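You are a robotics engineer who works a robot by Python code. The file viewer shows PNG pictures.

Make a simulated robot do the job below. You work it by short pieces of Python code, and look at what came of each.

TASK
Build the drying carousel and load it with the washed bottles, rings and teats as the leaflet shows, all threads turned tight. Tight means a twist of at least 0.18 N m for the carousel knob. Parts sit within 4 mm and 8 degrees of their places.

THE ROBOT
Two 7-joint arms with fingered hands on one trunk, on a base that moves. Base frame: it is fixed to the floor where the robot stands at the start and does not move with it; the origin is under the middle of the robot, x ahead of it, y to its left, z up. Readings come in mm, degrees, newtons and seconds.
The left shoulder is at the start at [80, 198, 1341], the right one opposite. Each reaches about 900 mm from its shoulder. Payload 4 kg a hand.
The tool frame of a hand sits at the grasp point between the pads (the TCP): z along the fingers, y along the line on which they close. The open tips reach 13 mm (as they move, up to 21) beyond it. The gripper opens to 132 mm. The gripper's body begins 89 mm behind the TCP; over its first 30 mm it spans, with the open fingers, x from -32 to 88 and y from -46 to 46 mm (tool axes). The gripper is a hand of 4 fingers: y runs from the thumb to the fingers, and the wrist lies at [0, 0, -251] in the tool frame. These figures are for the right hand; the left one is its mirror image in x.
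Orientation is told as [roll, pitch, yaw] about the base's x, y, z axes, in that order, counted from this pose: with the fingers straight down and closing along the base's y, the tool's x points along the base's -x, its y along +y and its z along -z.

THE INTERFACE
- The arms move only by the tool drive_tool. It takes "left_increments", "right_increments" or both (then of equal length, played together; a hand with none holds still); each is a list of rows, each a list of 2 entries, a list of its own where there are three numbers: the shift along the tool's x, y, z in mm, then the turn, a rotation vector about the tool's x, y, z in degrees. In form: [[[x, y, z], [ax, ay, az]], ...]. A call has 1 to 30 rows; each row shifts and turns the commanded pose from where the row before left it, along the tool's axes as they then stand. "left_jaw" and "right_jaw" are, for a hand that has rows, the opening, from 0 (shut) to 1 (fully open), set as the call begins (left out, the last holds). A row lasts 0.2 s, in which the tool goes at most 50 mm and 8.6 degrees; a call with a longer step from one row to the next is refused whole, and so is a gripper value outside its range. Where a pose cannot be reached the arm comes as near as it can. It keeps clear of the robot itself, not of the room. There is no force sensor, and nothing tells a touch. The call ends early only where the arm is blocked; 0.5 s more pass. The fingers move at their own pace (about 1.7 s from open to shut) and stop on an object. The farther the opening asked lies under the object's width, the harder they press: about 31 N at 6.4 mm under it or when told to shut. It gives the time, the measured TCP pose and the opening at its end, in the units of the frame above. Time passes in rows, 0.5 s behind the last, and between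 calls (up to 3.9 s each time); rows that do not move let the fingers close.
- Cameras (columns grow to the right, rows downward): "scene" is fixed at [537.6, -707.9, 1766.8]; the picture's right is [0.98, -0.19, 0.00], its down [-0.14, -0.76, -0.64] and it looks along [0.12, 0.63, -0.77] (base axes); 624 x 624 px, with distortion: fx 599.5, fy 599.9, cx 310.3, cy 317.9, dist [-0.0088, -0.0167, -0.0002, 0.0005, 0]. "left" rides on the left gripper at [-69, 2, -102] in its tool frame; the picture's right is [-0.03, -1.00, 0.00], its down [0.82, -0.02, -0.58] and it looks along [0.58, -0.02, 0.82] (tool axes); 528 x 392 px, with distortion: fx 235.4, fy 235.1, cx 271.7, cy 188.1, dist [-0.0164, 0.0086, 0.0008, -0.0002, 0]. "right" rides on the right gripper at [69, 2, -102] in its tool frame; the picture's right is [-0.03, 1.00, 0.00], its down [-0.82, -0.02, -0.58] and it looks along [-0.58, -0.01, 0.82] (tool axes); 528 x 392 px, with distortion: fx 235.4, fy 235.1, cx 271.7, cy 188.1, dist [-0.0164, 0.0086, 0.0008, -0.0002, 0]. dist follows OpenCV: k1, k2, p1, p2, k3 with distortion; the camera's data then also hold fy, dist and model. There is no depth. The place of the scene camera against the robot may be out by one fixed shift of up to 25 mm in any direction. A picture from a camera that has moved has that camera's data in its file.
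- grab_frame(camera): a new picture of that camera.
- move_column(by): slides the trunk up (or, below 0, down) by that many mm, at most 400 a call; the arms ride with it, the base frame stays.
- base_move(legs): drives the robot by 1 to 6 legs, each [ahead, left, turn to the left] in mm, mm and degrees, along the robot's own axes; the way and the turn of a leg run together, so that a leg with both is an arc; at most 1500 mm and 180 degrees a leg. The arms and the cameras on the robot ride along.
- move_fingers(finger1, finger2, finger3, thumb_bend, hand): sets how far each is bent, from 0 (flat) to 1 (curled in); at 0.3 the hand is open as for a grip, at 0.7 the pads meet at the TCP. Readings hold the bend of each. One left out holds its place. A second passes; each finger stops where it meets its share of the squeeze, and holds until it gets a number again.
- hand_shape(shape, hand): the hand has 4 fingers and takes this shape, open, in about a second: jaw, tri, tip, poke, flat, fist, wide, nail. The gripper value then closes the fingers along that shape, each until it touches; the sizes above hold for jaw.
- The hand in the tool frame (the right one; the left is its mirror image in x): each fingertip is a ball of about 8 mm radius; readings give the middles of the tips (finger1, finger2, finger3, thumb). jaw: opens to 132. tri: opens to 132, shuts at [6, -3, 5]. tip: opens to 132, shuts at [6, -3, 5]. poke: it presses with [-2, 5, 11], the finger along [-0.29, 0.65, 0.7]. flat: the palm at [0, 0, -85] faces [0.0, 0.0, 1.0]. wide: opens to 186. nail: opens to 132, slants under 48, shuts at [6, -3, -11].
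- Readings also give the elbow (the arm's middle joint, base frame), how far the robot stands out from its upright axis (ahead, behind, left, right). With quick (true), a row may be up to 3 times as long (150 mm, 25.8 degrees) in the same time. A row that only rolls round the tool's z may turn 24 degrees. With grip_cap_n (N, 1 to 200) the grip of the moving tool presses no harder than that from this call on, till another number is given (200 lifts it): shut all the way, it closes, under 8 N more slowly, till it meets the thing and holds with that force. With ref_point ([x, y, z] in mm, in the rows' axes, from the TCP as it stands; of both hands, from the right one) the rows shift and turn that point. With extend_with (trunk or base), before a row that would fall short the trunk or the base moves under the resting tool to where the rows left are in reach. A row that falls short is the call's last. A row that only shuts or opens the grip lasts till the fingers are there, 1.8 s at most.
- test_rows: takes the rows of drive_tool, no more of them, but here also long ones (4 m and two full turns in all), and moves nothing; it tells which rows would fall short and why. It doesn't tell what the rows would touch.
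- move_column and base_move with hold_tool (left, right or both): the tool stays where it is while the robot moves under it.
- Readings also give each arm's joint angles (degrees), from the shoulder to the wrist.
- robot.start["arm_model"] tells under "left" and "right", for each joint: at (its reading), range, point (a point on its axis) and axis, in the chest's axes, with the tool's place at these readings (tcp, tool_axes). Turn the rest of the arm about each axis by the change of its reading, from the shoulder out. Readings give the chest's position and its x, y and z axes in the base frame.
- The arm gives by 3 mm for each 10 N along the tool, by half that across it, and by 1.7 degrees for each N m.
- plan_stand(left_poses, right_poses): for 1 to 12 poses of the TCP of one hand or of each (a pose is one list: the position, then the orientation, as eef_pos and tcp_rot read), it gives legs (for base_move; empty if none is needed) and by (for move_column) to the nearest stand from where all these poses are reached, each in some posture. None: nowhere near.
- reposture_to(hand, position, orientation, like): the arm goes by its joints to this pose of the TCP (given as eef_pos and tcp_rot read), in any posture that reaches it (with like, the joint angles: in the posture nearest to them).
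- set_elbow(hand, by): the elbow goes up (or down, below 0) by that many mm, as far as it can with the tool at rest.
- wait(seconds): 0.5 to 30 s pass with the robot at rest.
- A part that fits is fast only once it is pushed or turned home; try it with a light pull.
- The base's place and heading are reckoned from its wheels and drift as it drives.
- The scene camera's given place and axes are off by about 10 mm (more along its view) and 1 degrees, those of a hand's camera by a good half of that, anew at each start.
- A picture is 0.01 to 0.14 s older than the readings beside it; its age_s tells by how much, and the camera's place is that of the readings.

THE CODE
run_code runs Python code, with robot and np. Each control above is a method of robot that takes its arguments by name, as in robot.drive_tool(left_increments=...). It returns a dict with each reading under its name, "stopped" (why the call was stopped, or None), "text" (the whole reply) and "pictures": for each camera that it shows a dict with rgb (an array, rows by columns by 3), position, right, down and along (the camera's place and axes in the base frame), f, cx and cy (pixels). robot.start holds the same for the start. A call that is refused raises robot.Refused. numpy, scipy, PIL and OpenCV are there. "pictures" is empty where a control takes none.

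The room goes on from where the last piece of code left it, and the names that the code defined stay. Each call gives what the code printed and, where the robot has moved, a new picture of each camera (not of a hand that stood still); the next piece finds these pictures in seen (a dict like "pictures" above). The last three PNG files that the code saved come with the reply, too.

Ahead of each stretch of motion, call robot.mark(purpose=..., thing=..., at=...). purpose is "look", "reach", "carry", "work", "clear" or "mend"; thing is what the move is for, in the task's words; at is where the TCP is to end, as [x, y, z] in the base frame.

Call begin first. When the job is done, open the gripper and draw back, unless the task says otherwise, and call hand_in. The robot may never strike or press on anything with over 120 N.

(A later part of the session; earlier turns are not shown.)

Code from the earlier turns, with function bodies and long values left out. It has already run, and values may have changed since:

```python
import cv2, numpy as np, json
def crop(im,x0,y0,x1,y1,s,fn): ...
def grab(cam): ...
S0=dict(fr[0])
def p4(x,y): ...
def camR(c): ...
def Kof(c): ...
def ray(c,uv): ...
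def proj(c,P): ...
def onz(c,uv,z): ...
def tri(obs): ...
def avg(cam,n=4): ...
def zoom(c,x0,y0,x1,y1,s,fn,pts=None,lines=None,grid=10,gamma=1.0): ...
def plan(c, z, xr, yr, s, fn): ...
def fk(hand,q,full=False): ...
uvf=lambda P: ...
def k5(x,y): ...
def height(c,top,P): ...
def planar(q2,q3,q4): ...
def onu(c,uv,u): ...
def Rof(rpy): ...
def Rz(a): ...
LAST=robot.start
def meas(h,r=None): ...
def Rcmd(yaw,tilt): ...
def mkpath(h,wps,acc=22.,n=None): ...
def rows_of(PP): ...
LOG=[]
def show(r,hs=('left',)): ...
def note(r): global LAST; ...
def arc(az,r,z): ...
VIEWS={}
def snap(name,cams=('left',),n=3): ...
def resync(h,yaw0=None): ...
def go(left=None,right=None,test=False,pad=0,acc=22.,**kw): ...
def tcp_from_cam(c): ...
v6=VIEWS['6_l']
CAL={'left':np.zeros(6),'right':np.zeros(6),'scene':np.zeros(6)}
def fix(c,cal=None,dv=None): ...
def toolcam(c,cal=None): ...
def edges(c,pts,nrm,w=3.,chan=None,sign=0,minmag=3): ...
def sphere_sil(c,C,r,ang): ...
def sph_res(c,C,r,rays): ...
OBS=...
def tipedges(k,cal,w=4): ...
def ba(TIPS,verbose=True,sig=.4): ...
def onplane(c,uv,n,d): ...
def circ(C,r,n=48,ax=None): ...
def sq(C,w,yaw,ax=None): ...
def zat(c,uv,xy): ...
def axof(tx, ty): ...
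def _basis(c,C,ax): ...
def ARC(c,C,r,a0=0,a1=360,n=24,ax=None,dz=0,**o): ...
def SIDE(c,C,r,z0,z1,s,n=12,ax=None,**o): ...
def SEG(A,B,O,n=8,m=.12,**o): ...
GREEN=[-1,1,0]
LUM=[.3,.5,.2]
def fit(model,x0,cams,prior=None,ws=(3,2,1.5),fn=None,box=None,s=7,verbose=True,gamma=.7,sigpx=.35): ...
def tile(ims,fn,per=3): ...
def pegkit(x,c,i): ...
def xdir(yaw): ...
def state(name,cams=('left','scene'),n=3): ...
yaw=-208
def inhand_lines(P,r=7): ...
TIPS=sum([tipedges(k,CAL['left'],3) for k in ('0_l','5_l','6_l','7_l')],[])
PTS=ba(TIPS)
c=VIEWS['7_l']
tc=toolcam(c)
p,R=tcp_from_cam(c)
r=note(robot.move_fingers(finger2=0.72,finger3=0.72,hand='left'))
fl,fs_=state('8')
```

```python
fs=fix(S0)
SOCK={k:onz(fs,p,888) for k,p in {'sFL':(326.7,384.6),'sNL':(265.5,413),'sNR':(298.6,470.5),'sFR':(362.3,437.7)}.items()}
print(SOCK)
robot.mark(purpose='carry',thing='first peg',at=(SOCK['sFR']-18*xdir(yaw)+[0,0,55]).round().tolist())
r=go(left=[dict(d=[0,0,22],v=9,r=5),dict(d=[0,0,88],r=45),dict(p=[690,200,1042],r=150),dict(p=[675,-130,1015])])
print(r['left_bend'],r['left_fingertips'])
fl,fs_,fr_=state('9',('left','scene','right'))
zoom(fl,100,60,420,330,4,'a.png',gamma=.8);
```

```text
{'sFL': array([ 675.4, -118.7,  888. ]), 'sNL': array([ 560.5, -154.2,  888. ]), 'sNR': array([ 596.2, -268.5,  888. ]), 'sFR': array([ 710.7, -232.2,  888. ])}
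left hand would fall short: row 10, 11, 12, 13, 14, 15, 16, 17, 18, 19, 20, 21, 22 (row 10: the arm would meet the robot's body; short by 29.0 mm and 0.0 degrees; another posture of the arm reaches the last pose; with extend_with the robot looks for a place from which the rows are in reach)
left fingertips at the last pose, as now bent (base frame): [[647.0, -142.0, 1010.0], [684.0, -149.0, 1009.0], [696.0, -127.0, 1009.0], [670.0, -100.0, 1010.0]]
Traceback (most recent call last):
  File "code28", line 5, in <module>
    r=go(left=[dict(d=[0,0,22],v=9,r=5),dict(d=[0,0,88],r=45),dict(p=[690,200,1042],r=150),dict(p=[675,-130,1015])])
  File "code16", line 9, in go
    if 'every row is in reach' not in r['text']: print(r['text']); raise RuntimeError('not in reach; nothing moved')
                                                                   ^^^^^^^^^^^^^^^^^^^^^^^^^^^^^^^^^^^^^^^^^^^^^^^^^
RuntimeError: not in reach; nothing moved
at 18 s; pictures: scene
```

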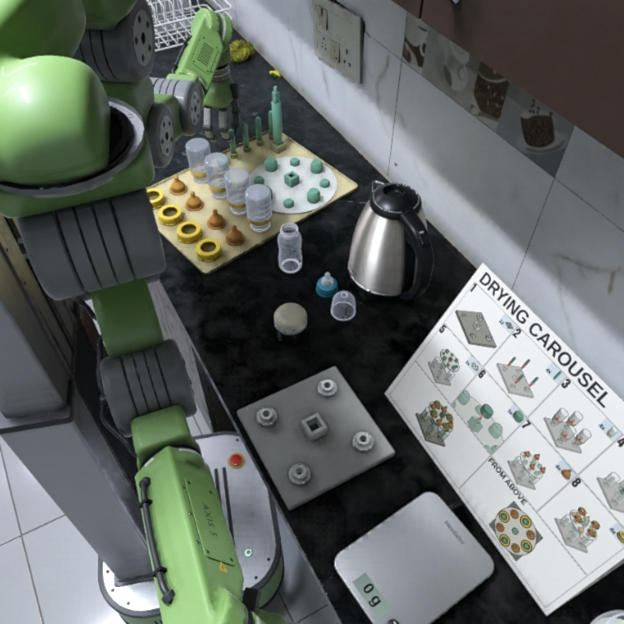

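```python
import re
def probe(wps,h='left',pr=True):
    PP=mkpath(h,wps); k=int(np.ceil((len(PP)-1)/30)); Q=np.vstack([PP[:-1:k],PP[-1:]])
    t=robot.test_rows(**{h+'_increments':rows_of(Q)})['text'].split('\n')[0]
    m=re.search(r'fall short: row ([\d, ]+)',t); bad=[int(a) for a in m.group(1).replace(',',' ').split()] if m else []
    if pr: print('OK' if not bad else (Q[bad[0]][:3].round(),Q[bad[-1]][:3].round(),re.search(r'\(row \d+: ([^)]*\)?[^)]*)',t).group(1)[:150]))
    return not bad
for z in (1040,1010,990,975,955):
    for x in (640,700,740,780):
        print(z,x,end=' ')
        probe([dict(d=[0,0,22],v=9,r=5),dict(p=[579,622,max(z,980)],r=25),dict(p=[x,450,z],r=80),dict(p=[x,200,z],r=100),dict(p=[x,0,z],r=100),dict(p=[675,-130,z])])
```

```text
1040 640 (array([ 640.,  376., 1040.]), array([ 675., -130., 1040.]), "the arm would meet the robot's body; short by 23.0 mm and 0.0 degrees; another posture of the arm reaches the last pose; with extend_with the robot lo")
1040 700 (array([ 700.,  276., 1040.]), array([ 675., -130., 1040.]), "the arm would meet the robot's body; short by 22.0 mm and 0.0 degrees; another posture of the arm reaches the last pose; with extend_with the robot lo")
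1040 740 (array([ 740.,  216., 1040.]), array([ 675., -130., 1040.]), "the arm would meet the robot's body; short by 11.0 mm and 0.0 degrees; another posture of the arm reaches the last pose; with extend_with the robot lo")
1040 780 OK
1010 640 (array([ 640.,  315., 1010.]), array([ 672., -117., 1010.]), "the arm would meet the robot's body; short by 42.0 mm and 0.0 degrees; another posture of the arm reaches the last pose; with extend_with the robot lo")
1010 700 (array([ 700.,  191., 1010.]), array([ 675., -130., 1010.]), "the arm would meet the robot's body; short by 44.0 mm and 0.0 degrees; another posture of the arm reaches the last pose; with extend_with the robot lo")
1010 740 OK
1010 780 OK
990 640 (array([640., 283., 990.]), array([ 675., -130.,  990.]), "the arm would meet the robot's body; short by 4.0 mm and 0.0 degrees; another posture of the arm reaches the last pose; with extend_with the robot loo")
990 700 OK
990 740 OK
990 780 OK
975 640 (array([640., 188., 975.]), array([ 675., -130.,  975.]), "the arm would meet the robot's body; short by 32.0 mm and 0.0 degrees; another posture of the arm reaches the last pose; with extend_with the robot lo")
975 700 OK
975 740 OK
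975 780 OK
955 640 OK
955 700 OK
955 740 OK
955 780 OK
at 18 s; pictures: scene
```

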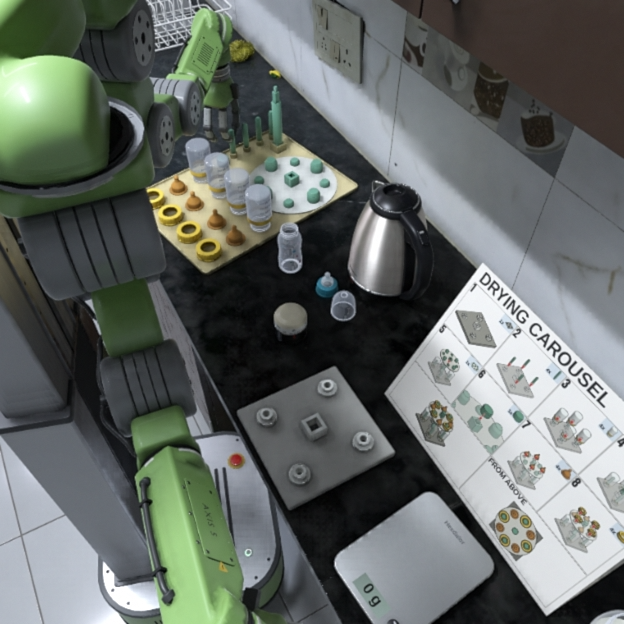

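```python
fs=fix(S0); f6=fix(v6); fr=fix(VIEWS['5_r'])
K=np.array([866,161.]); B=onz(fs,[290,265],860); print('spare',B,zat(fs,[289.5,228],B),'jar',onz(fs,[290,314],915),'cap',onz(fs,[343,310],860),'blue',onz(fs,[326.5,289],860))
L=[circ([*K,z],r_) for z,r_ in ((885,76),(950,70),(1000,57),(1045,45))]+[circ([*B[:2],860],23),circ([*B[:2],925],25),circ([*B[:2],962],17)]
tile([zoom(S0,265,170,445,345,4,None,lines=[proj(fs,l) for l in L],gamma=.7),zoom(v6,170,310,330,392,4,None,lines=[proj(f6,l) for l in L],gamma=.7)],'a.png')
```

```text
spare [668.7 211.  860. ] [670.  210.8 965.7] jar [637.3  31.5 915. ] cap [750.7  66.  860. ] blue [730.4 128.  860. ]
at 18 s; pictures: a.png
```

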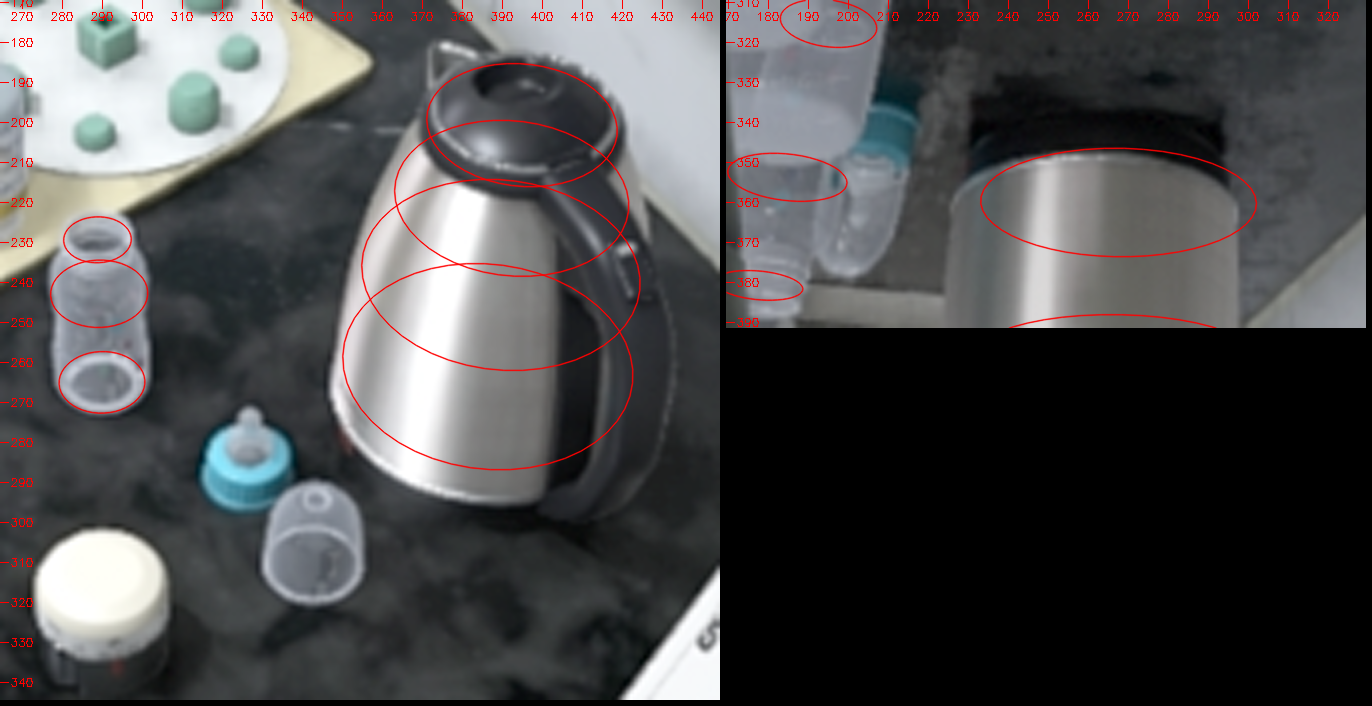

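```python
robot.mark(purpose='carry',thing='first peg',at=(SOCK['sFR']-18*xdir(yaw)+[0,0,55]).round().tolist())
r=go(left=[dict(d=[0,0,20],v=9,r=5),dict(p=[581.2,622.8,998],r=30),dict(p=[630,510,1000],r=60),dict(p=[718,370,998],r=70),dict(p=[718,40,998],r=80),dict(p=[690,-150,1005])])
print(r['left_bend'],r['left_fingertips'])
fl,fs_,fr_=state('9',('left','scene','right'))
zoom(fl,100,60,420,330,4,'a.png',gamma=.8);
```

```text
time: 22.0
left_eef_pos: [714.9, 271.2, 1000.9]
left_tcp_rot: [-0.6, -0.3, 152.0]
left_grip_width: 32.1
left_shape: fingers
left_bend: [0.61, 0.67, 0.67, 0.6]
left_fingertips: [[-18.6, 23.0, 5.2], [18.5, 12.2, 5.9], [17.9, -13.5, 5.9], [-18.7, -24.0, 5.1]]
left_joint angles: [20.5, -38.5, 77.3, 77.7, 111.5, 156.9, -26.7]
left_elbow: [444.1, 168.7, 1148.8]
right_eef_pos: [503.4, -519.5, 976.4]
right_tcp_rot: [0.1, -14.0, 67.7]
right_grip_width: 131.7
right_shape: jaw
right_bend: [0.3, 0.3, 0.3, 0.3]
right_fingertips: [[18.0, 73.8, 5.2], [-18.2, 74.0, 3.6], [-17.5, -74.7, 5.4], [18.0, -74.3, 5.1]]
right_joint angles: [79.5, -42.6, 92.6, 53.3, 123.6, 153.3, -119.1]
right_elbow: [425.5, -276.8, 1184.9]
left joints allow a turn about the tool's z of: [20.0, -200.0]
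trunk travel left (down, up): [-799.0, 41.0]
robot x, y, heading: [339.8, -40.7, -0.1]
stands out: [429.0, 275.0, 382.0, 598.0]
chest position: [338.9, -41.7, 1389.4]
chest axes: [[1.0, 0.0006, -0.0012], [-0.0006, 1.0, -0.0005], [0.0012, 0.0005, 1.0]]
stopped in row 14 (left hand): the arm was blocked (arm near the robot's body); the commanded pose is now the measured one
22 rows; left t 22.0 pos [ 714.9  271.2 1000.9] rot [-0.6, -0.3, 152.0] err [ 24.9 421.2  -4.1] [ 0.7 -0.  -0. ] w 32.1 q [20.5, -38.5, 77.3, 77.7, 111.5, 156.9, -26.7] elb [444.1, 168.7, 1148.8]
  chest [338.9, -41.7, 1389.4] stopped stopped in row 14 (left hand): the arm was blocked (arm near the robot's body); the commanded pose is now the measured one
Traceback (most recent call last):
  File "code31", line 2, in <module>
    r=go(left=[dict(d=[0,0,20],v=9,r=5),dict(p=[581.2,622.8,998],r=30),dict(p=[630,510,1000],r=60),dict(p=[718,370,998],r=70),dict(p=[718,40,998],r=80),dict(p=[690,-150,1005])])
  File "code16", line 20, in go
    raise RuntimeError('stopped')
RuntimeError: stopped
at 22 s; pictures: scene, left
```

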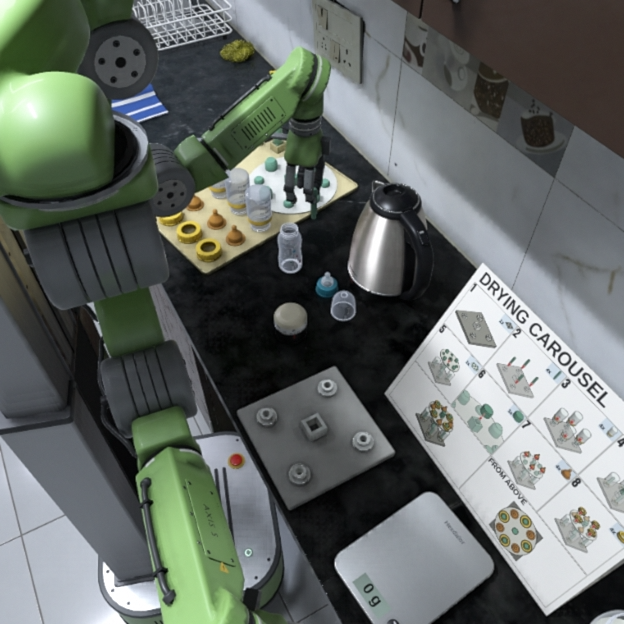

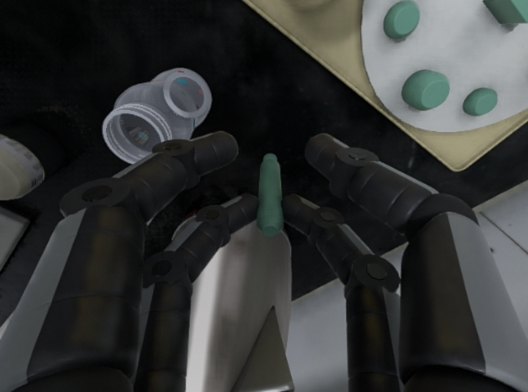

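```python
fl,fs_=state('9a')
robot.mark(purpose='mend',thing='first peg (make room for the arm)',at=[715,271,1000])
r=note(robot.move_column(by=40,hold_tool='both')); show(r,('left','right')); print(r['trunk travel left (down, up)'])
probe([dict(p=[720,40,995],yaw=-208,tilt=[0,0],r=80),dict(p=[690,-150,1005])])
for z in (1010,1020,1030): probe([dict(p=[720,240,z],yaw=-208,tilt=[0,0],r=10),dict(p=[720,40,z],r=80),dict(p=[690,-150,z])])
zoom(fl,230,135,310,250,9,'a.png',gamma=.6);
```

```text
rest tcp [ 716.2  270.9 1000.7] err [ 1.3 -0.3 -0.2] [-0.  -0.   0.1]
left t 23.9 pos [ 714.6  271.  1000.4] rot [-0.7, -0.3, 152.0] err [-0.3 -0.2 -0.5] [ 0.1 -0.  -0. ] w 32.1 q [20.6, -38.7, 76.8, 77.3, 114.4, 153.7, -23.9] elb [442.9, 164.8, 1154.0]
right t 23.9 pos [ 503.2 -521.3  974.3] rot [0.1, -14.0, 67.7] err [-1.8 -1.3 -0.7] [ 0.   0.1 -0.3] w 131.7 q [79.5, -42.7, 92.1, 52.8, 126.0, 150.3, -116.8] elb [421.9, -274.3, 1191.5]
  chest [337.7, -41.8, 1394.7] stopped None
[-805.0, 35.0]
OK
OK
(array([ 720.,  231., 1020.]), array([ 690., -150., 1020.]), "the arm would meet the robot's body; short by 9.0 mm and 0.0 degrees; another posture of the arm reaches the last pose; with extend_with the robot loo")
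(array([ 720.,  236., 1029.]), array([ 690., -150., 1030.]), "the arm would meet the robot's body; short by 19.0 mm and 0.0 degrees; another posture of the arm reaches the last pose; with extend_with the robot lo")
at 24 s; pictures: scene, a.png
```

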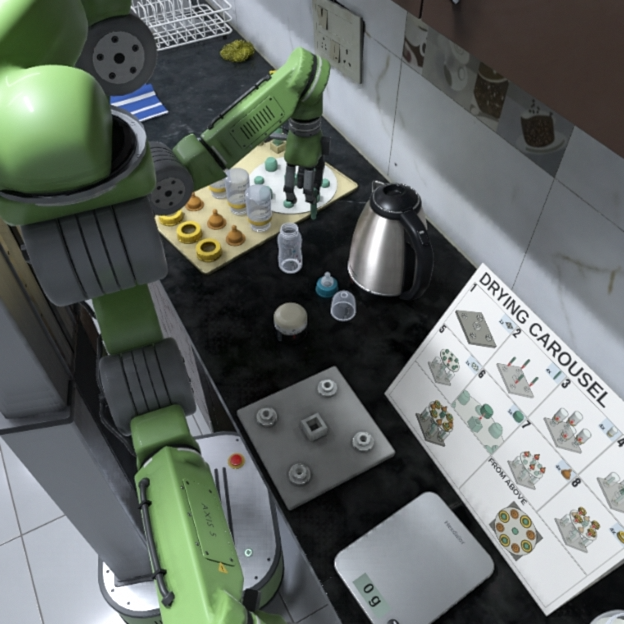

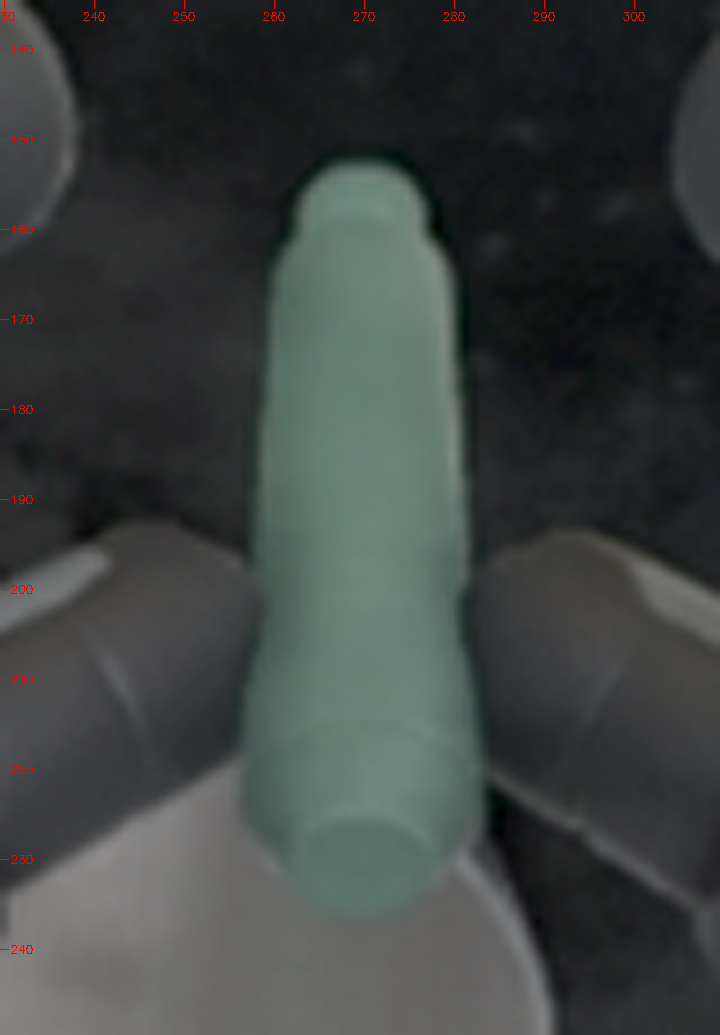

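```python
print(LAST['text'])
for r in LOG: print(r['time'],r['chest position'],r['trunk travel left (down, up)'],r['left_joint angles'])
```

```text
time: 23.9
left_eef_pos: [714.6, 271.0, 1000.4]
left_tcp_rot: [-0.7, -0.3, 152.0]
left_grip_width: 32.1
left_shape: fingers
left_bend: [0.61, 0.67, 0.67, 0.6]
left_fingertips: [[-18.6, 23.0, 5.2], [18.5, 12.2, 5.9], [17.9, -13.5, 5.9], [-18.7, -24.0, 5.1]]
left_joint angles: [20.6, -38.7, 76.8, 77.3, 114.4, 153.7, -23.9]
left_elbow: [442.9, 164.8, 1154.0]
right_eef_pos: [503.2, -521.3, 974.3]
right_tcp_rot: [0.1, -14.0, 67.7]
right_grip_width: 131.7
right_shape: jaw
right_bend: [0.3, 0.3, 0.3, 0.3]
right_fingertips: [[18.0, 73.8, 5.2], [-18.2, 74.0, 3.6], [-17.5, -74.7, 5.4], [18.0, -74.3, 5.1]]
right_joint angles: [79.5, -42.7, 92.1, 52.8, 126.0, 150.3, -116.8]
right_elbow: [421.9, -274.3, 1191.5]
right hand out of reach, approached as far as the arm can: row 1
trunk travel left (down, up): [-805.0, 35.0]
robot x, y, heading: [339.8, -40.6, -0.1]
stands out: [429.0, 275.0, 381.0, 599.0]
chest position: [337.7, -41.8, 1394.7]
chest axes: [[1.0, 0.0006, -0.0008], [-0.0006, 1.0, 0.0004], [0.0008, -0.0004, 1.0]]
3.1 [0.3, 0.1, 1333.8] [-750.0, 90.0] [70.8, -47.4, 96.2, 68.8, 107.1, 162.3, 61.3]
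5.7 [1.7, 1.0, 1328.1] [-743.0, 97.0] [78.0, -39.4, 92.6, 62.1, 113.7, 155.0, -10.6]
7.2 [1.6, -0.4, 1405.8] [-818.0, 22.0] [78.0, -38.6, 91.0, 63.2, 112.9, 155.9, -11.3]
10.5 [339.9, -42.4, 1405.4] [-815.0, 25.0] [78.2, -38.7, 91.0, 63.4, 113.1, 155.9, -11.3]
12.8 [337.7, -42.2, 1401.8] [-815.0, 25.0] [74.3, -18.3, 85.6, 42.8, 123.6, 143.1, -56.0]
14.9 [338.5, -40.6, 1402.5] [-815.0, 25.0] [70.8, 6.4, 67.1, 27.5, 135.1, 126.6, -84.5]
17.0 [338.5, -40.6, 1402.5] [-815.0, 25.0] [71.0, 7.7, 52.8, 35.5, 140.3, 118.3, -48.9]
17.4 [338.5, -40.5, 1402.5] [-815.0, 25.0] [70.9, 7.6, 52.9, 35.5, 140.3, 118.3, -48.9]
18.4 [338.4, -40.9, 1402.5] [-815.0, 25.0] [70.9, 7.6, 53.0, 35.5, 140.2, 118.4, -48.9]
22.0 [338.9, -41.7, 1389.4] [-799.0, 41.0] [20.5, -38.5, 77.3, 77.7, 111.5, 156.9, -26.7]
23.9 [337.7, -41.8, 1394.7] [-805.0, 35.0] [20.6, -38.7, 76.8, 77.3, 114.4, 153.7, -23.9]
at 24 s; pictures: none, as the robot has not moved
```

```python
r=note(robot.move_column(by=35,hold_tool='left')); resync('right'); show(r,('left','right')); print(r['trunk travel left (down, up)'], 'out of reach' in r['text'])
wl=[dict(p=[722,40,993],yaw=-208,tilt=[0,0],r=80),dict(p=[690,-150,1005])]
wr=[dict(p=[515,-560,975],yaw=69)]
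go(left=wl,right=wr,test=True);
```

```text
left t 25.2 pos [ 715.3  270.6 1000.3] rot [-0.6, -0.3, 152.0] err [ 0.4 -0.6 -0.6] [ 0.  0. -0.] w 32.1 q [20.6, -37.2, 71.3, 78.5, 119.9, 147.0, -18.3] elb [438.6, 163.6, 1168.1]
right t 25.2 pos [ 502.2 -519.6 1009.3] rot [0.1, -14.0, 67.7] err [0. 0. 0.] [-0.  0. -0.] w 131.7 q [79.5, -44.3, 96.1, 50.2, 126.1, 150.2, -116.7] elb [423.2, -276.7, 1225.7]
  chest [337.5, -43.5, 1421.2] stopped None
[-840.0, 0.0] False
11 rows; every row is in reach
left fingertips at the last pose, as now bent (base frame): [[664.0, -161.0, 999.0], [701.0, -169.0, 998.0], [713.0, -147.0, 998.0], [686.0, -120.0, 999.0]]
right fingertips at the last pose, as now bent (base frame): [[441.0, -549.0, 966.0], [454.0, -517.0, 974.0], [592.0, -570.0, 975.0], [579.0, -603.0, 966.0]]
at 25 s; pictures: scene, right
```

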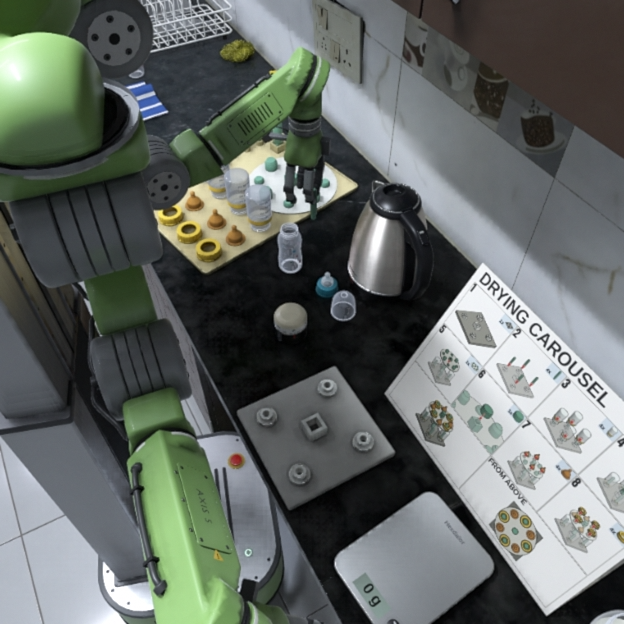

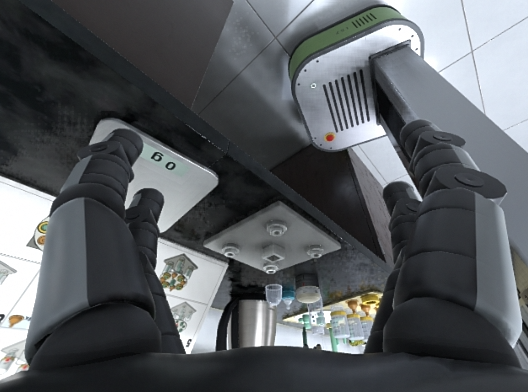

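```python
robot.mark(purpose='carry',thing='first peg',at=(SOCK['sFR']-18*xdir(yaw)+[0,0,55]).round().tolist())
wl=[dict(p=[724,200,993],yaw=-208,tilt=[0,0],r=30,v=28),dict(p=[724,30,993],r=70,v=32),dict(p=[690,-150,1003])]
r=go(left=wl,right=wr)
fl,fs_,fr_=state('9',('left','scene','right'))
zoom(fl,100,60,420,330,4,'a.png',gamma=.8);
```

```text
14 rows; left t 29.1 pos [ 692.3 -149.8 1001.6] rot [-0.1, 0.2, 152.0] err [ 2.3  0.2 -1.4] [-0.  -0.2  0. ] w 32.1 q [-48.1, -8.2, 50.4, 72.0, 117.1, 151.1, 47.3] elb [490.8, 70.0, 1160.8]
right t 29.1 pos [ 517.3 -561.   975.3] rot [0.0, -13.8, 68.8] err [ 2.3 -1.   0.3] [-0.1  0.3 -0.2] w 131.7 q [78.6, -28.2, 81.6, 45.4, 131.9, 142.8, -111.4] elb [433.8, -314.1, 1210.3]
  chest [338.1, -42.8, 1428.3] stopped None
rest tcp [ 691.5 -149.1 1002.2] err [ 1.5  0.9 -0.8] [-0.  -0.2  0.1]
at 29 s; pictures: scene, right, left, a.png
```

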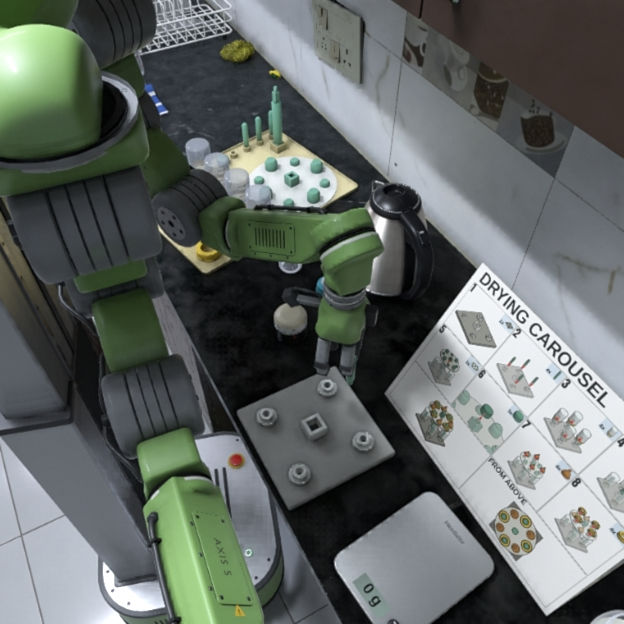

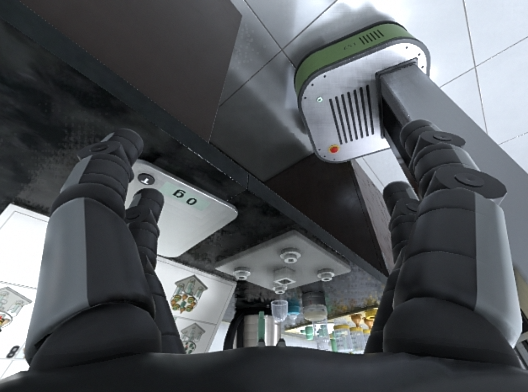

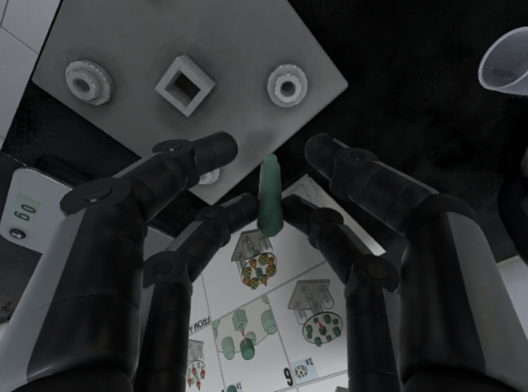

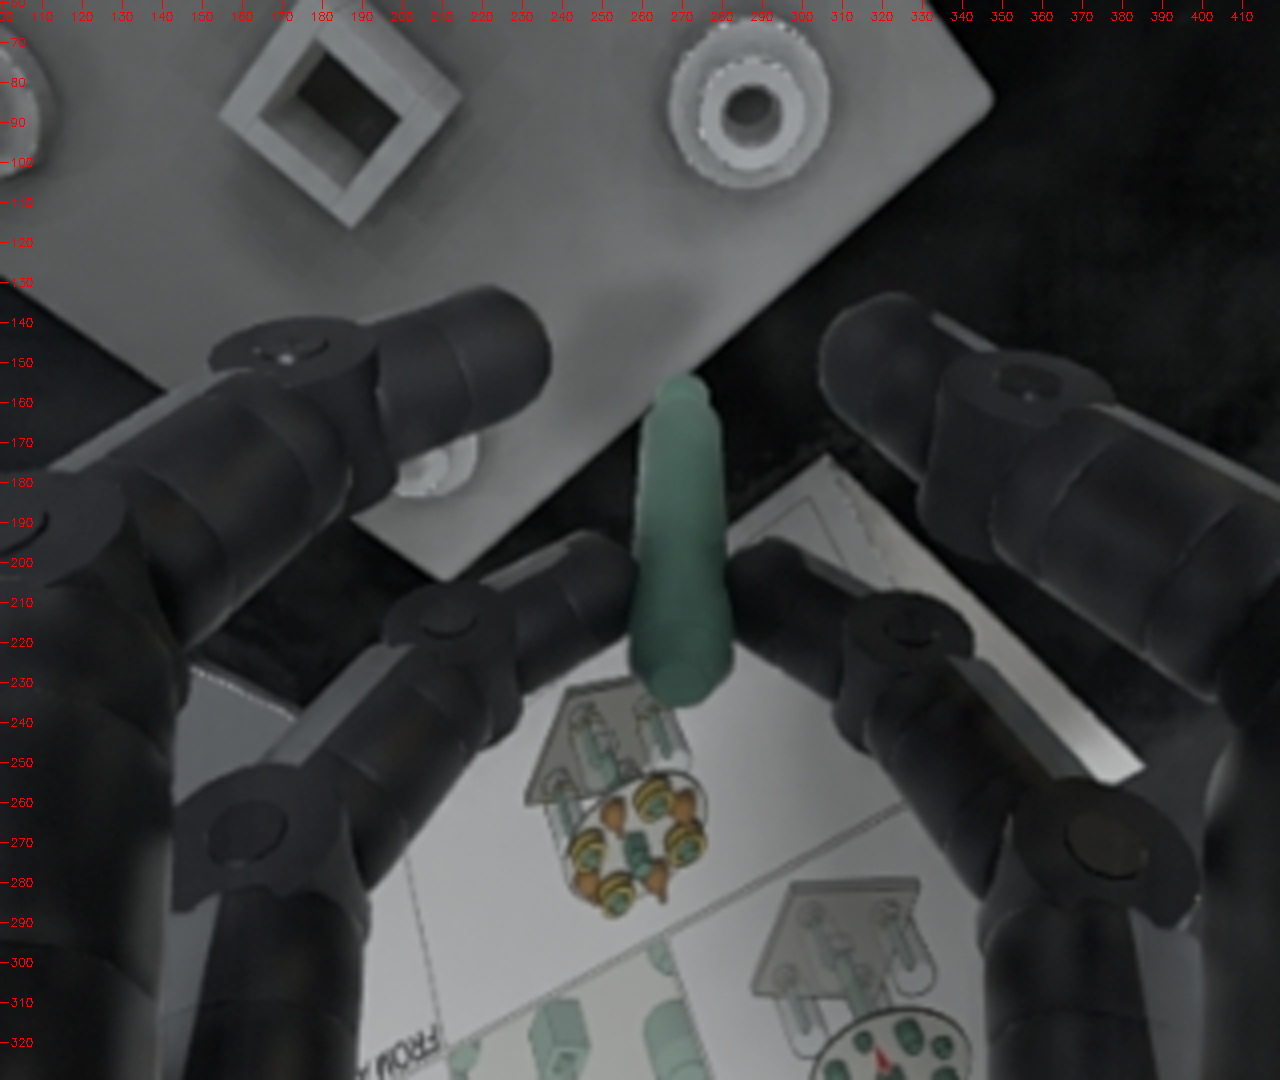

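```python
zoom(fl,50,40,360,200,5,'a.png',gamma=.7)
zoom(fr_,205,225,360,345,9,'b.png',gamma=.8)
zoom(S0,245,370,385,490,9,'c.png',gamma=1.3);
```

```text
at 29 s; pictures: a.png, b.png, c.png
```

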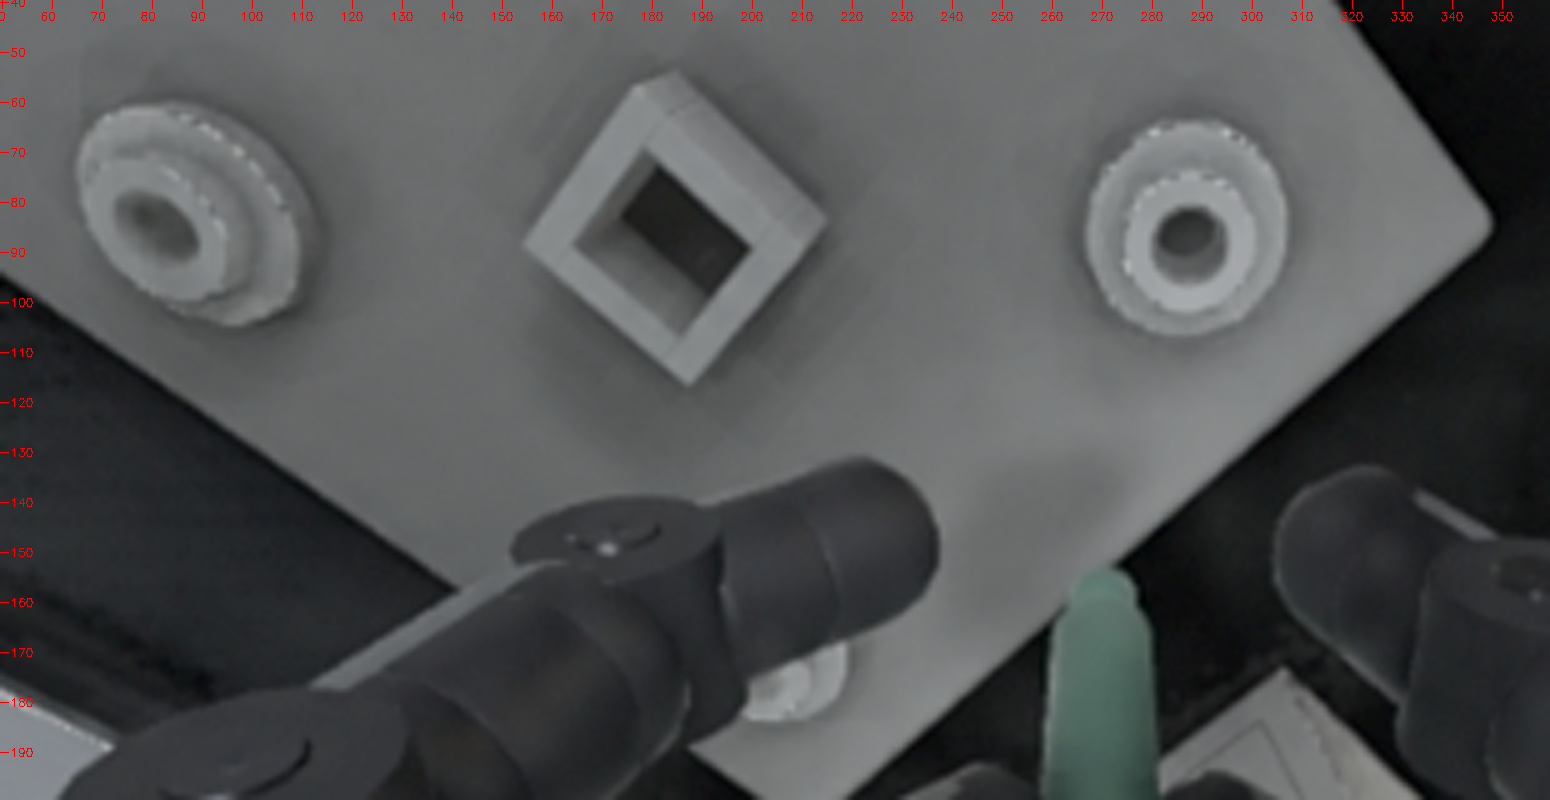

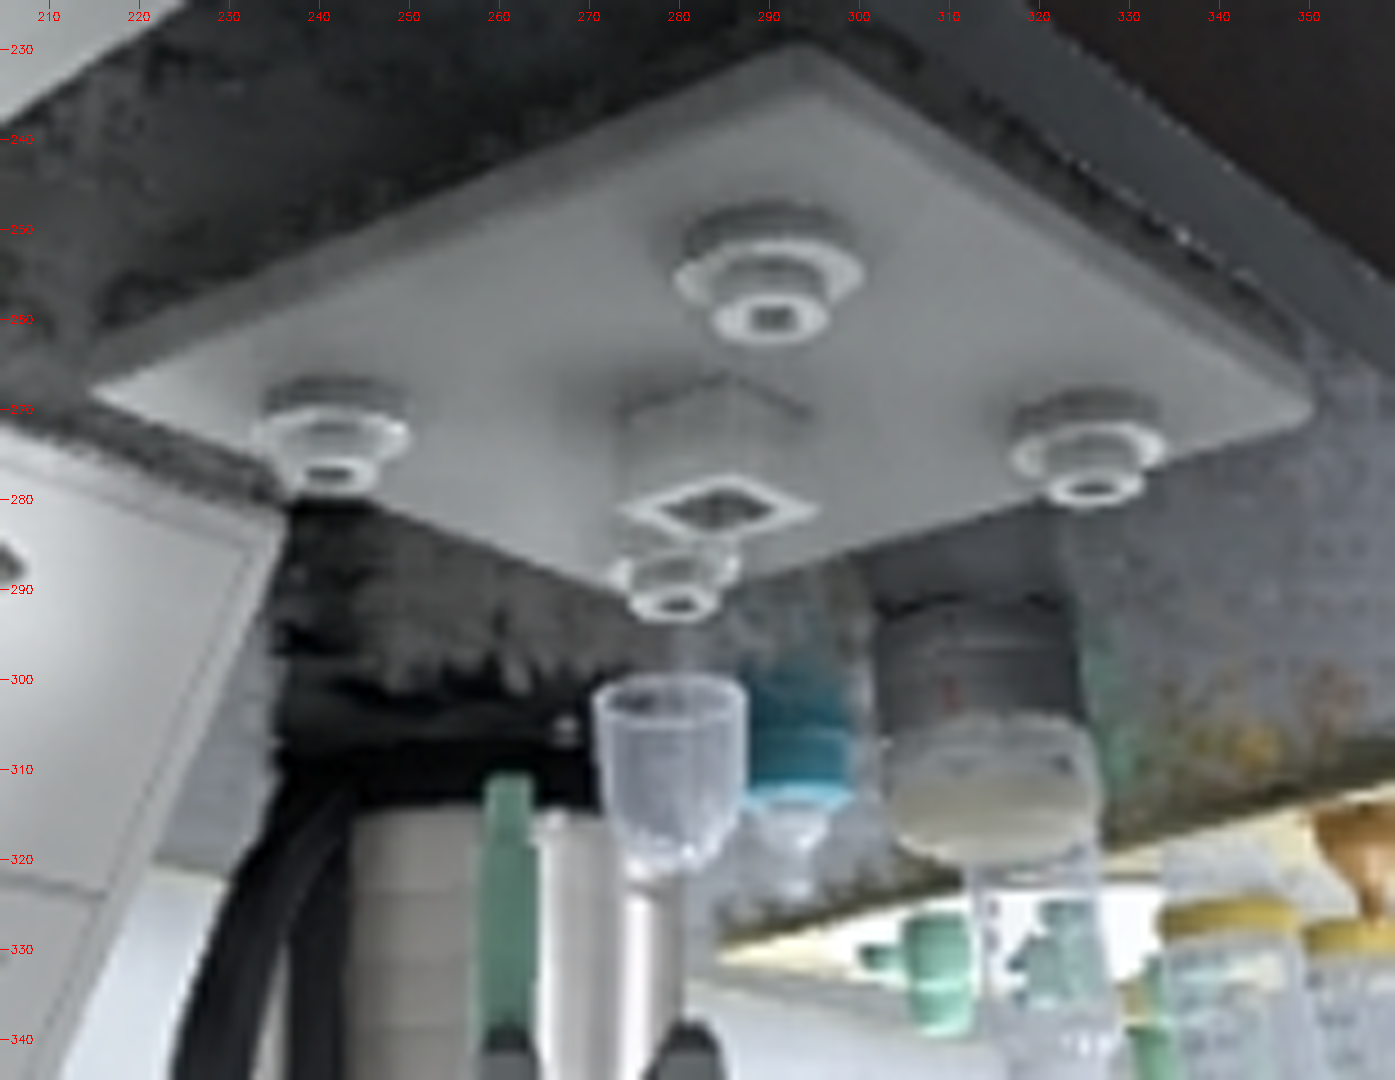

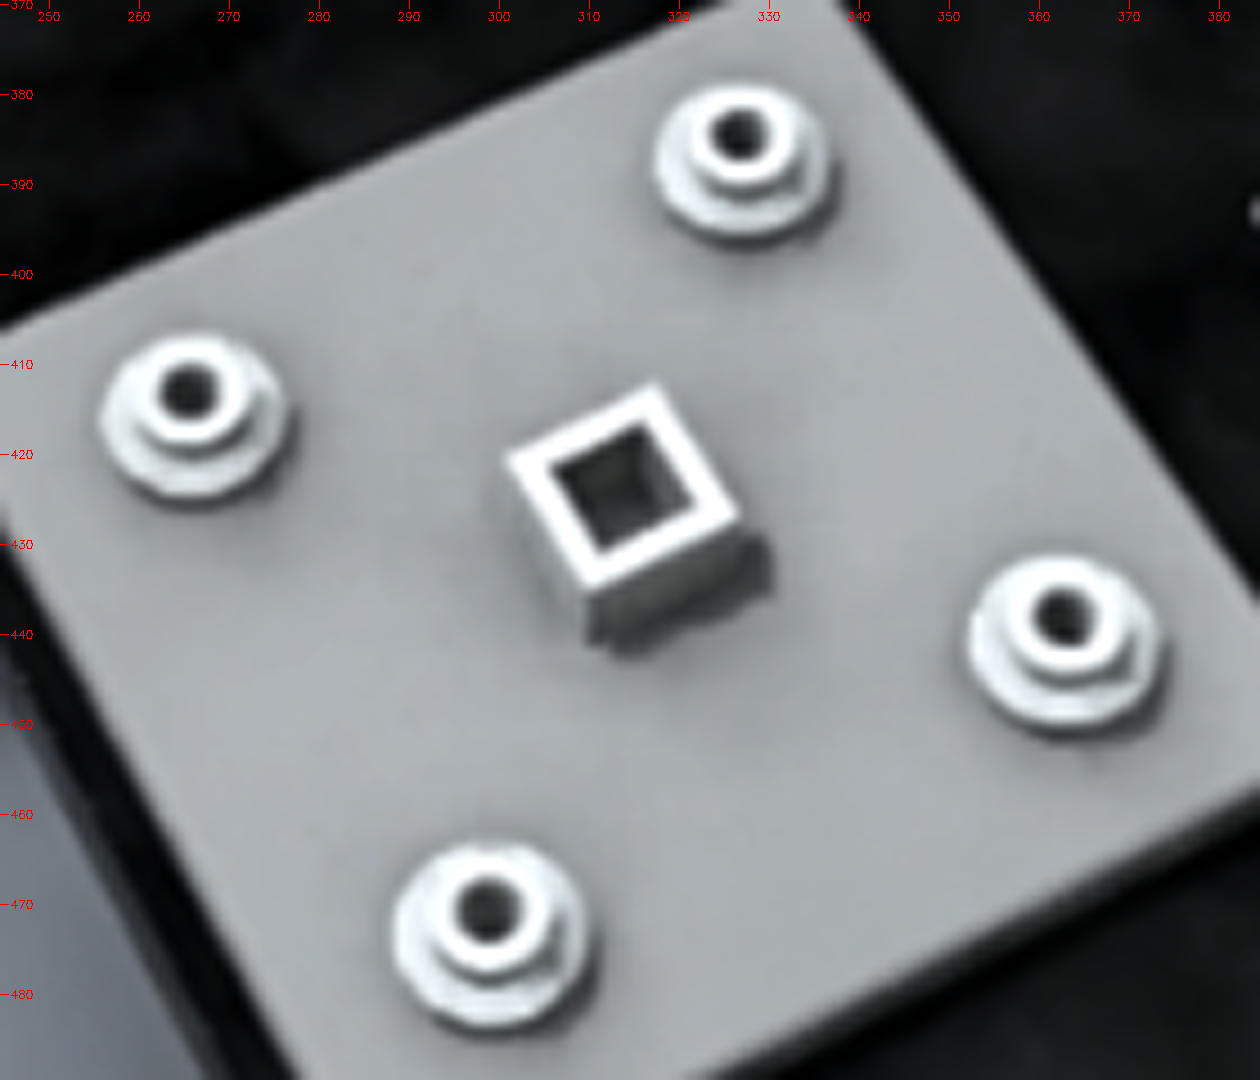

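```python
OBS['9_l']={'sFL':(287.6,88.2),'sNR':(81,85.4),'sq':(183,89),'qNR':(154,88.4),'qFR':(187.4,116.8)}
OBS['0_s'].update({'sFL':(326.8,384.4),'sNL':(265.6,413),'sNR':(298.9,470.7),'sFR':(362.8,438.1),'sq':(313.7,423.7),'qNR':(310.1,435.1),'qFR':(326.9,426.8)})
OBS['9_r']={'sNR':(290.3,259.8),'sFR':(241.1,277.1),'sNL':(326.2,278.7),'sFL':(279.6,291.7),'sq':(284.3,281.2)}
TR=sum([tipedges(k,np.zeros(6),6) for k in ('0_r','1_r','2_r')],[])
PTS=ba(TIPS+TR,False)
TR=sum([tipedges(k,CAL['right'],3) for k in ('0_r','1_r','2_r')],[])
PTS=ba(TIPS+TR)
fl,fs_,fr_=[fix(VIEWS['9_'+k]) for k in 'lsr']; fs=fix(S0)
print()
for a,b in (('sFL','sFR'),('sFR','sNR'),('sNR','sNL'),('sNL','sFL')):
    d=PTS[b]-PTS[a]; print(a,b,np.linalg.norm(d).round(1),np.degrees(np.arctan2(d[1],d[0])).round(1))
```

```text
left [ 0.28 -1.69  7.18  0.4   0.09 -0.03] [0.37 0.43 0.45 0.19 0.16 0.1 ]
scene [ -5.04 -22.74  -1.71  -0.31   0.34   0.52] [5.29 6.53 4.87 0.29 0.26 0.21]
right [ 0.31  4.63 -2.53  0.17  0.15  0.05] [0.87 0.87 0.44 0.36 0.27 0.16]
r 7.780225717509525
{'6_l': array([-0.11, -0.33, -0.71,  0.06,  0.01,  0.06]), '5_l': array([ 0.2 ,  0.09,  0.32,  0.03, -0.01,  0.02]), '4_l': array([ 0.33, -0.45,  0.4 , -0.01, -0.01, -0.13]), '7_l': array([-0.41,  0.95, -0.19, -0.03, -0.04, -0.01]), '9_l': array([-0.15,  0.05,  0.  ,  0.01,  0.01, -0.01]), '9_r': array([ 0.11,  0.  ,  0.01, -0.  , -0.01, -0.03])}
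6_l {'p1': [-0.5, 0.2], 'p4': [-0.1, 0.0], 'knob': [0.0, 0.0], 'hub': [-0.0, -0.2], 'A': [-0.0, -0.0], 'B': [0.0, 0.0], 'C': [0.1, 0.2], 'D': [0.1, -0.3], 'E': [0.5, 0.0], 't1': [0.1, -0.2]}
5_l {'knob': [0.0, -0.0], 'p1': [0.2, 0.4], 'hub': [0.1, 0.0], 'A': [0.2, -0.0], 'B': [0.0, -0.1], 'C': [-0.0, -0.3], 'D': [-0.4, 0.1], 'E': [-0.1, -0.0], 'F': [0.1, 0.0], 'G': [0.1, 0.1], 'H': [0.1, -0.4], 't1': [-0.2, 0.2], 't2': [-0.1, -0.1]}
4_l {'p1': [-0.3, 1.2], 'p4': [0.4, 0.3], 'A': [-0.2, -0.3], 'H': [-0.3, -0.0], 'G': [-0.0, -0.3], 'F': [0.0, -0.8], 't1': [0.2, -0.1], 't2': [-0.0, 0.1], 't3': [-0.0, 0.0], 't4': [-0.0, 0.0], 'post': [0.0, 0.1]}
0_s {'p1': [-0.1, 0.5], 'p4': [0.5, 0.3], 'hub': [0.0, 0.1], 'A': [-0.0, -0.3], 'H': [-0.1, -0.1], 'G': [-0.0, -0.1], 'F': [0.2, -0.5], 'E': [-0.2, 0.1], 'D': [0.0, -0.2], 'C': [0.0, -0.1], 't1': [-0.0, -0.4], 't2': [-0.0, 0.1], 't3': [-0.1, 0.0], 't4': [-0.1, 0.1], 'post': [0.0, 0.2], 'sFL': [-0.1, 0.1], 'sNL': [-0.0, -0.0], 'sNR': [0.1, 0.1], 'sFR': [0.1, 0.0], 'sq': [0.2, -0.2], 'qNR': [-0.1, 0.0], 'qFR': [-0.1, 0.0]}
7_l {'p1': [0.1, -0.5], 'hub': [-0.1, 0.2], 'H': [0.0, 0.1], 'G': [0.0, 0.0], 'F': [-0.1, 0.1], 'E': [-0.1, -0.0], 'D': [0.0, 0.0]}
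9_l {'sFL': [0.0, 0.0], 'sNR': [0.0, -0.0], 'sq': [-0.1, -0.1], 'qNR': [0.0, 0.0], 'qFR': [0.0, 0.0]}
9_r {'sNR': [0.0, 0.1], 'sFR': [0.1, 0.0], 'sNL': [-0.0, 0.0], 'sFL': [-0.0, 0.0], 'sq': [-0.2, -0.1]}
0_l[-18.  74.   5.] (np.float64(0.34), np.float64(0.14))
0_l[18. 74.  5.] (np.float64(0.13), np.float64(0.38))
0_l[ 18. -74.   5.] (np.float64(-0.3), np.float64(0.21))
0_l[-18. -74.   5.] (np.float64(-0.28), np.float64(0.32))
5_l[-18.  47.   5.] (np.float64(0.09), np.float64(0.4))
5_l[18. 47.  5.] (np.float64(0.24), np.float64(0.17))
5_l[ 18. -47.   5.] (np.float64(0.31), np.float64(0.17))
5_l[-18. -47.   5.] (np.float64(0.18), np.float64(0.57))
6_l[-18.  26.   5.] (np.float64(0.07), np.float64(0.27))
6_l[18. 26.  5.] (np.float64(0.05), np.float64(0.67))
6_l[ 18. -26.   5.] (np.float64(0.16), np.float64(0.71))
6_l[-18. -26.   5.] (np.float64(0.45), np.float64(0.19))
7_l[-18.  23.   5.] (np.float64(-0.45), np.float64(0.22))
7_l[18. 23.  5.] (np.float64(-0.41), np.float64(0.2))
7_l[ 18. -23.   5.] (np.float64(-0.32), np.float64(0.38))
7_l[-18. -23.   5.] (np.float64(-0.55), np.float64(0.17))
0_r[18. 74.  5.] (np.float64(0.28), np.float64(0.13))
0_r[-18.  74.   5.] (np.float64(0.09), np.float64(0.11))
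0_r[-18. -74.   5.] (np.float64(-0.83), np.float64(0.37))
0_r[ 18. -74.   5.] (np.float64(0.49), np.float64(0.65))
1_r[18. 74.  5.] (np.float64(-0.73), np.float64(0.82))
1_r[-18.  74.   5.] (np.float64(-0.27), np.float64(0.24))
1_r[-18. -74.   5.] (np.float64(-0.42), np.float64(0.52))
1_r[ 18. -74.   5.] (np.float64(0.17), np.float64(0.16))
2_r[18. 74.  5.] (np.float64(-0.41), np.float64(0.96))
2_r[-18.  74.   5.] (np.float64(0.55), np.float64(0.28))
2_r[-18. -74.   5.] (np.float64(-0.9), np.float64(0.39))
2_r[ 18. -74.   5.] (np.float64(0.12), np.float64(0.14))
A [644.4 494.8 877.9]; B [650.4 436.6 894.5]; C [700.1 397.3 876.9]; D [760.8 404.3 892.1]; E [797.5 452.8 877.2]; F [790.3 514.2 892.4]; G [741.9 550.6 877.4]; H [681.2 542.7 891.9]; hub [720.3 473.8 890.8]; knob [566.7 589.  877.8]; p1 [595.2 614.1 940.1]; p4 [705.9 678.  939.9]; post [ 712.2  622.8 1036.4]; qFR [ 658.5 -211.9  898.1]; qNR [ 628.  -221.5  898.1]; sFL [ 677.2 -126.   891.5]; sFR [ 713.3 -240.9  892. ]; sNL [ 562.8 -161.5  890.8]; sNR [ 599.1 -276.7  891.5]; sq [ 638.7 -201.2  897.5]; t1 [449.4 508.4 898.8]; t2 [483.4 442.5 898.5]; t3 [528.  369.  899.2]; t4 [563.7 307.4 899. ]; 
sFL sFR 120.4 -72.6
sFR sNR 119.6 -162.6
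sNR sNL 120.9 107.5
sNL sFL 119.7 17.2
at 29 s; pictures: none, as the robot has not moved
```

```python
def sockm(x,c,i):
    C=x[:3]
    return [ARC(c,C,x[3],0,360,28,chan=LUM,sign=1,mag=6),ARC(c,C,x[4],0,360,32,chan=LUM,sign=-1,mag=4,w=1.6),ARC(c,C,x[5],-120,120,28,dz=-x[6],chan=LUM,sign=-1,mag=4,w=2)]
for k in ('sFL','sNR'):
    x=fit(sockm,[*PTS[k],5.8,11,17,9],[fl,fs,fr_],prior=[2,2,2,1,1,1,2],ws=(2,1.5,1.2),fn='a.png')
def pegm(x,c,i):
    C=x[:3]; ax=axof(x[3],x[4]); rb,rt,Lt,L=x[5:9]; g=dict(chan=GREEN,sign=-1,mag=5)
    out=[SIDE(c,C,rb,Lt+3,48,s,14,ax,**g) for s in (1,-1)]
    if c['cam']=='left':
        out+=[ARC(c,C,rt,-85,85,14,ax,**g),ARC(c,C,x[9],120,240,8,ax,L,**g)]
    else: out+=[ARC(c,C,rt,-50,50,6,ax,**g)]+[SIDE(c,C,rt,1.5,Lt-2,s,3,ax,**g) for s in (1,-1)]
    return out
p,R=tcp_from_cam(VIEWS['9_l']); C0=p+R@[18,0,65]
x=fit(pegm,[*C0,0,0,6.7,5,11,77,4],[fl,fs_,fr_],prior=[3,3,3,2,2,.5,.5,1,3,.5],fn='b.png')
print('bottom in tool',R.T@(x[:3]-p),'top',R.T@(x[:3]+axof(x[3],x[4])[:,2]*x[8]-p))
```

```text
fit [ 677.53 -126.27  891.75    6.2    10.79   17.16    8.49] sd [0.08 0.06 0.17 0.09 0.09 0.07 0.28] [(88, 0.24), (83, 0.18), (85, 0.28)]
fit [ 599.27 -276.83  891.83    5.98   10.96   17.35    8.34] sd [0.07 0.07 0.09 0.08 0.1  0.1  0.19] [(77, 0.32), (79, 0.13), (85, 0.16)]
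fit [ 708.53 -157.77  936.47   -2.33    0.8     6.97    4.68   10.99   79.51    3.95] sd [0.2  0.14 0.46 0.47 0.3  0.09 0.17 1.   0.94 0.48] [(31, 0.16), (17, 0.24), (40, 0.33)]
bottom in tool [18.8 -0.3 65.8] top [ 15.7   0.2 -13.6]
at 29 s; pictures: a.png, b.png
```

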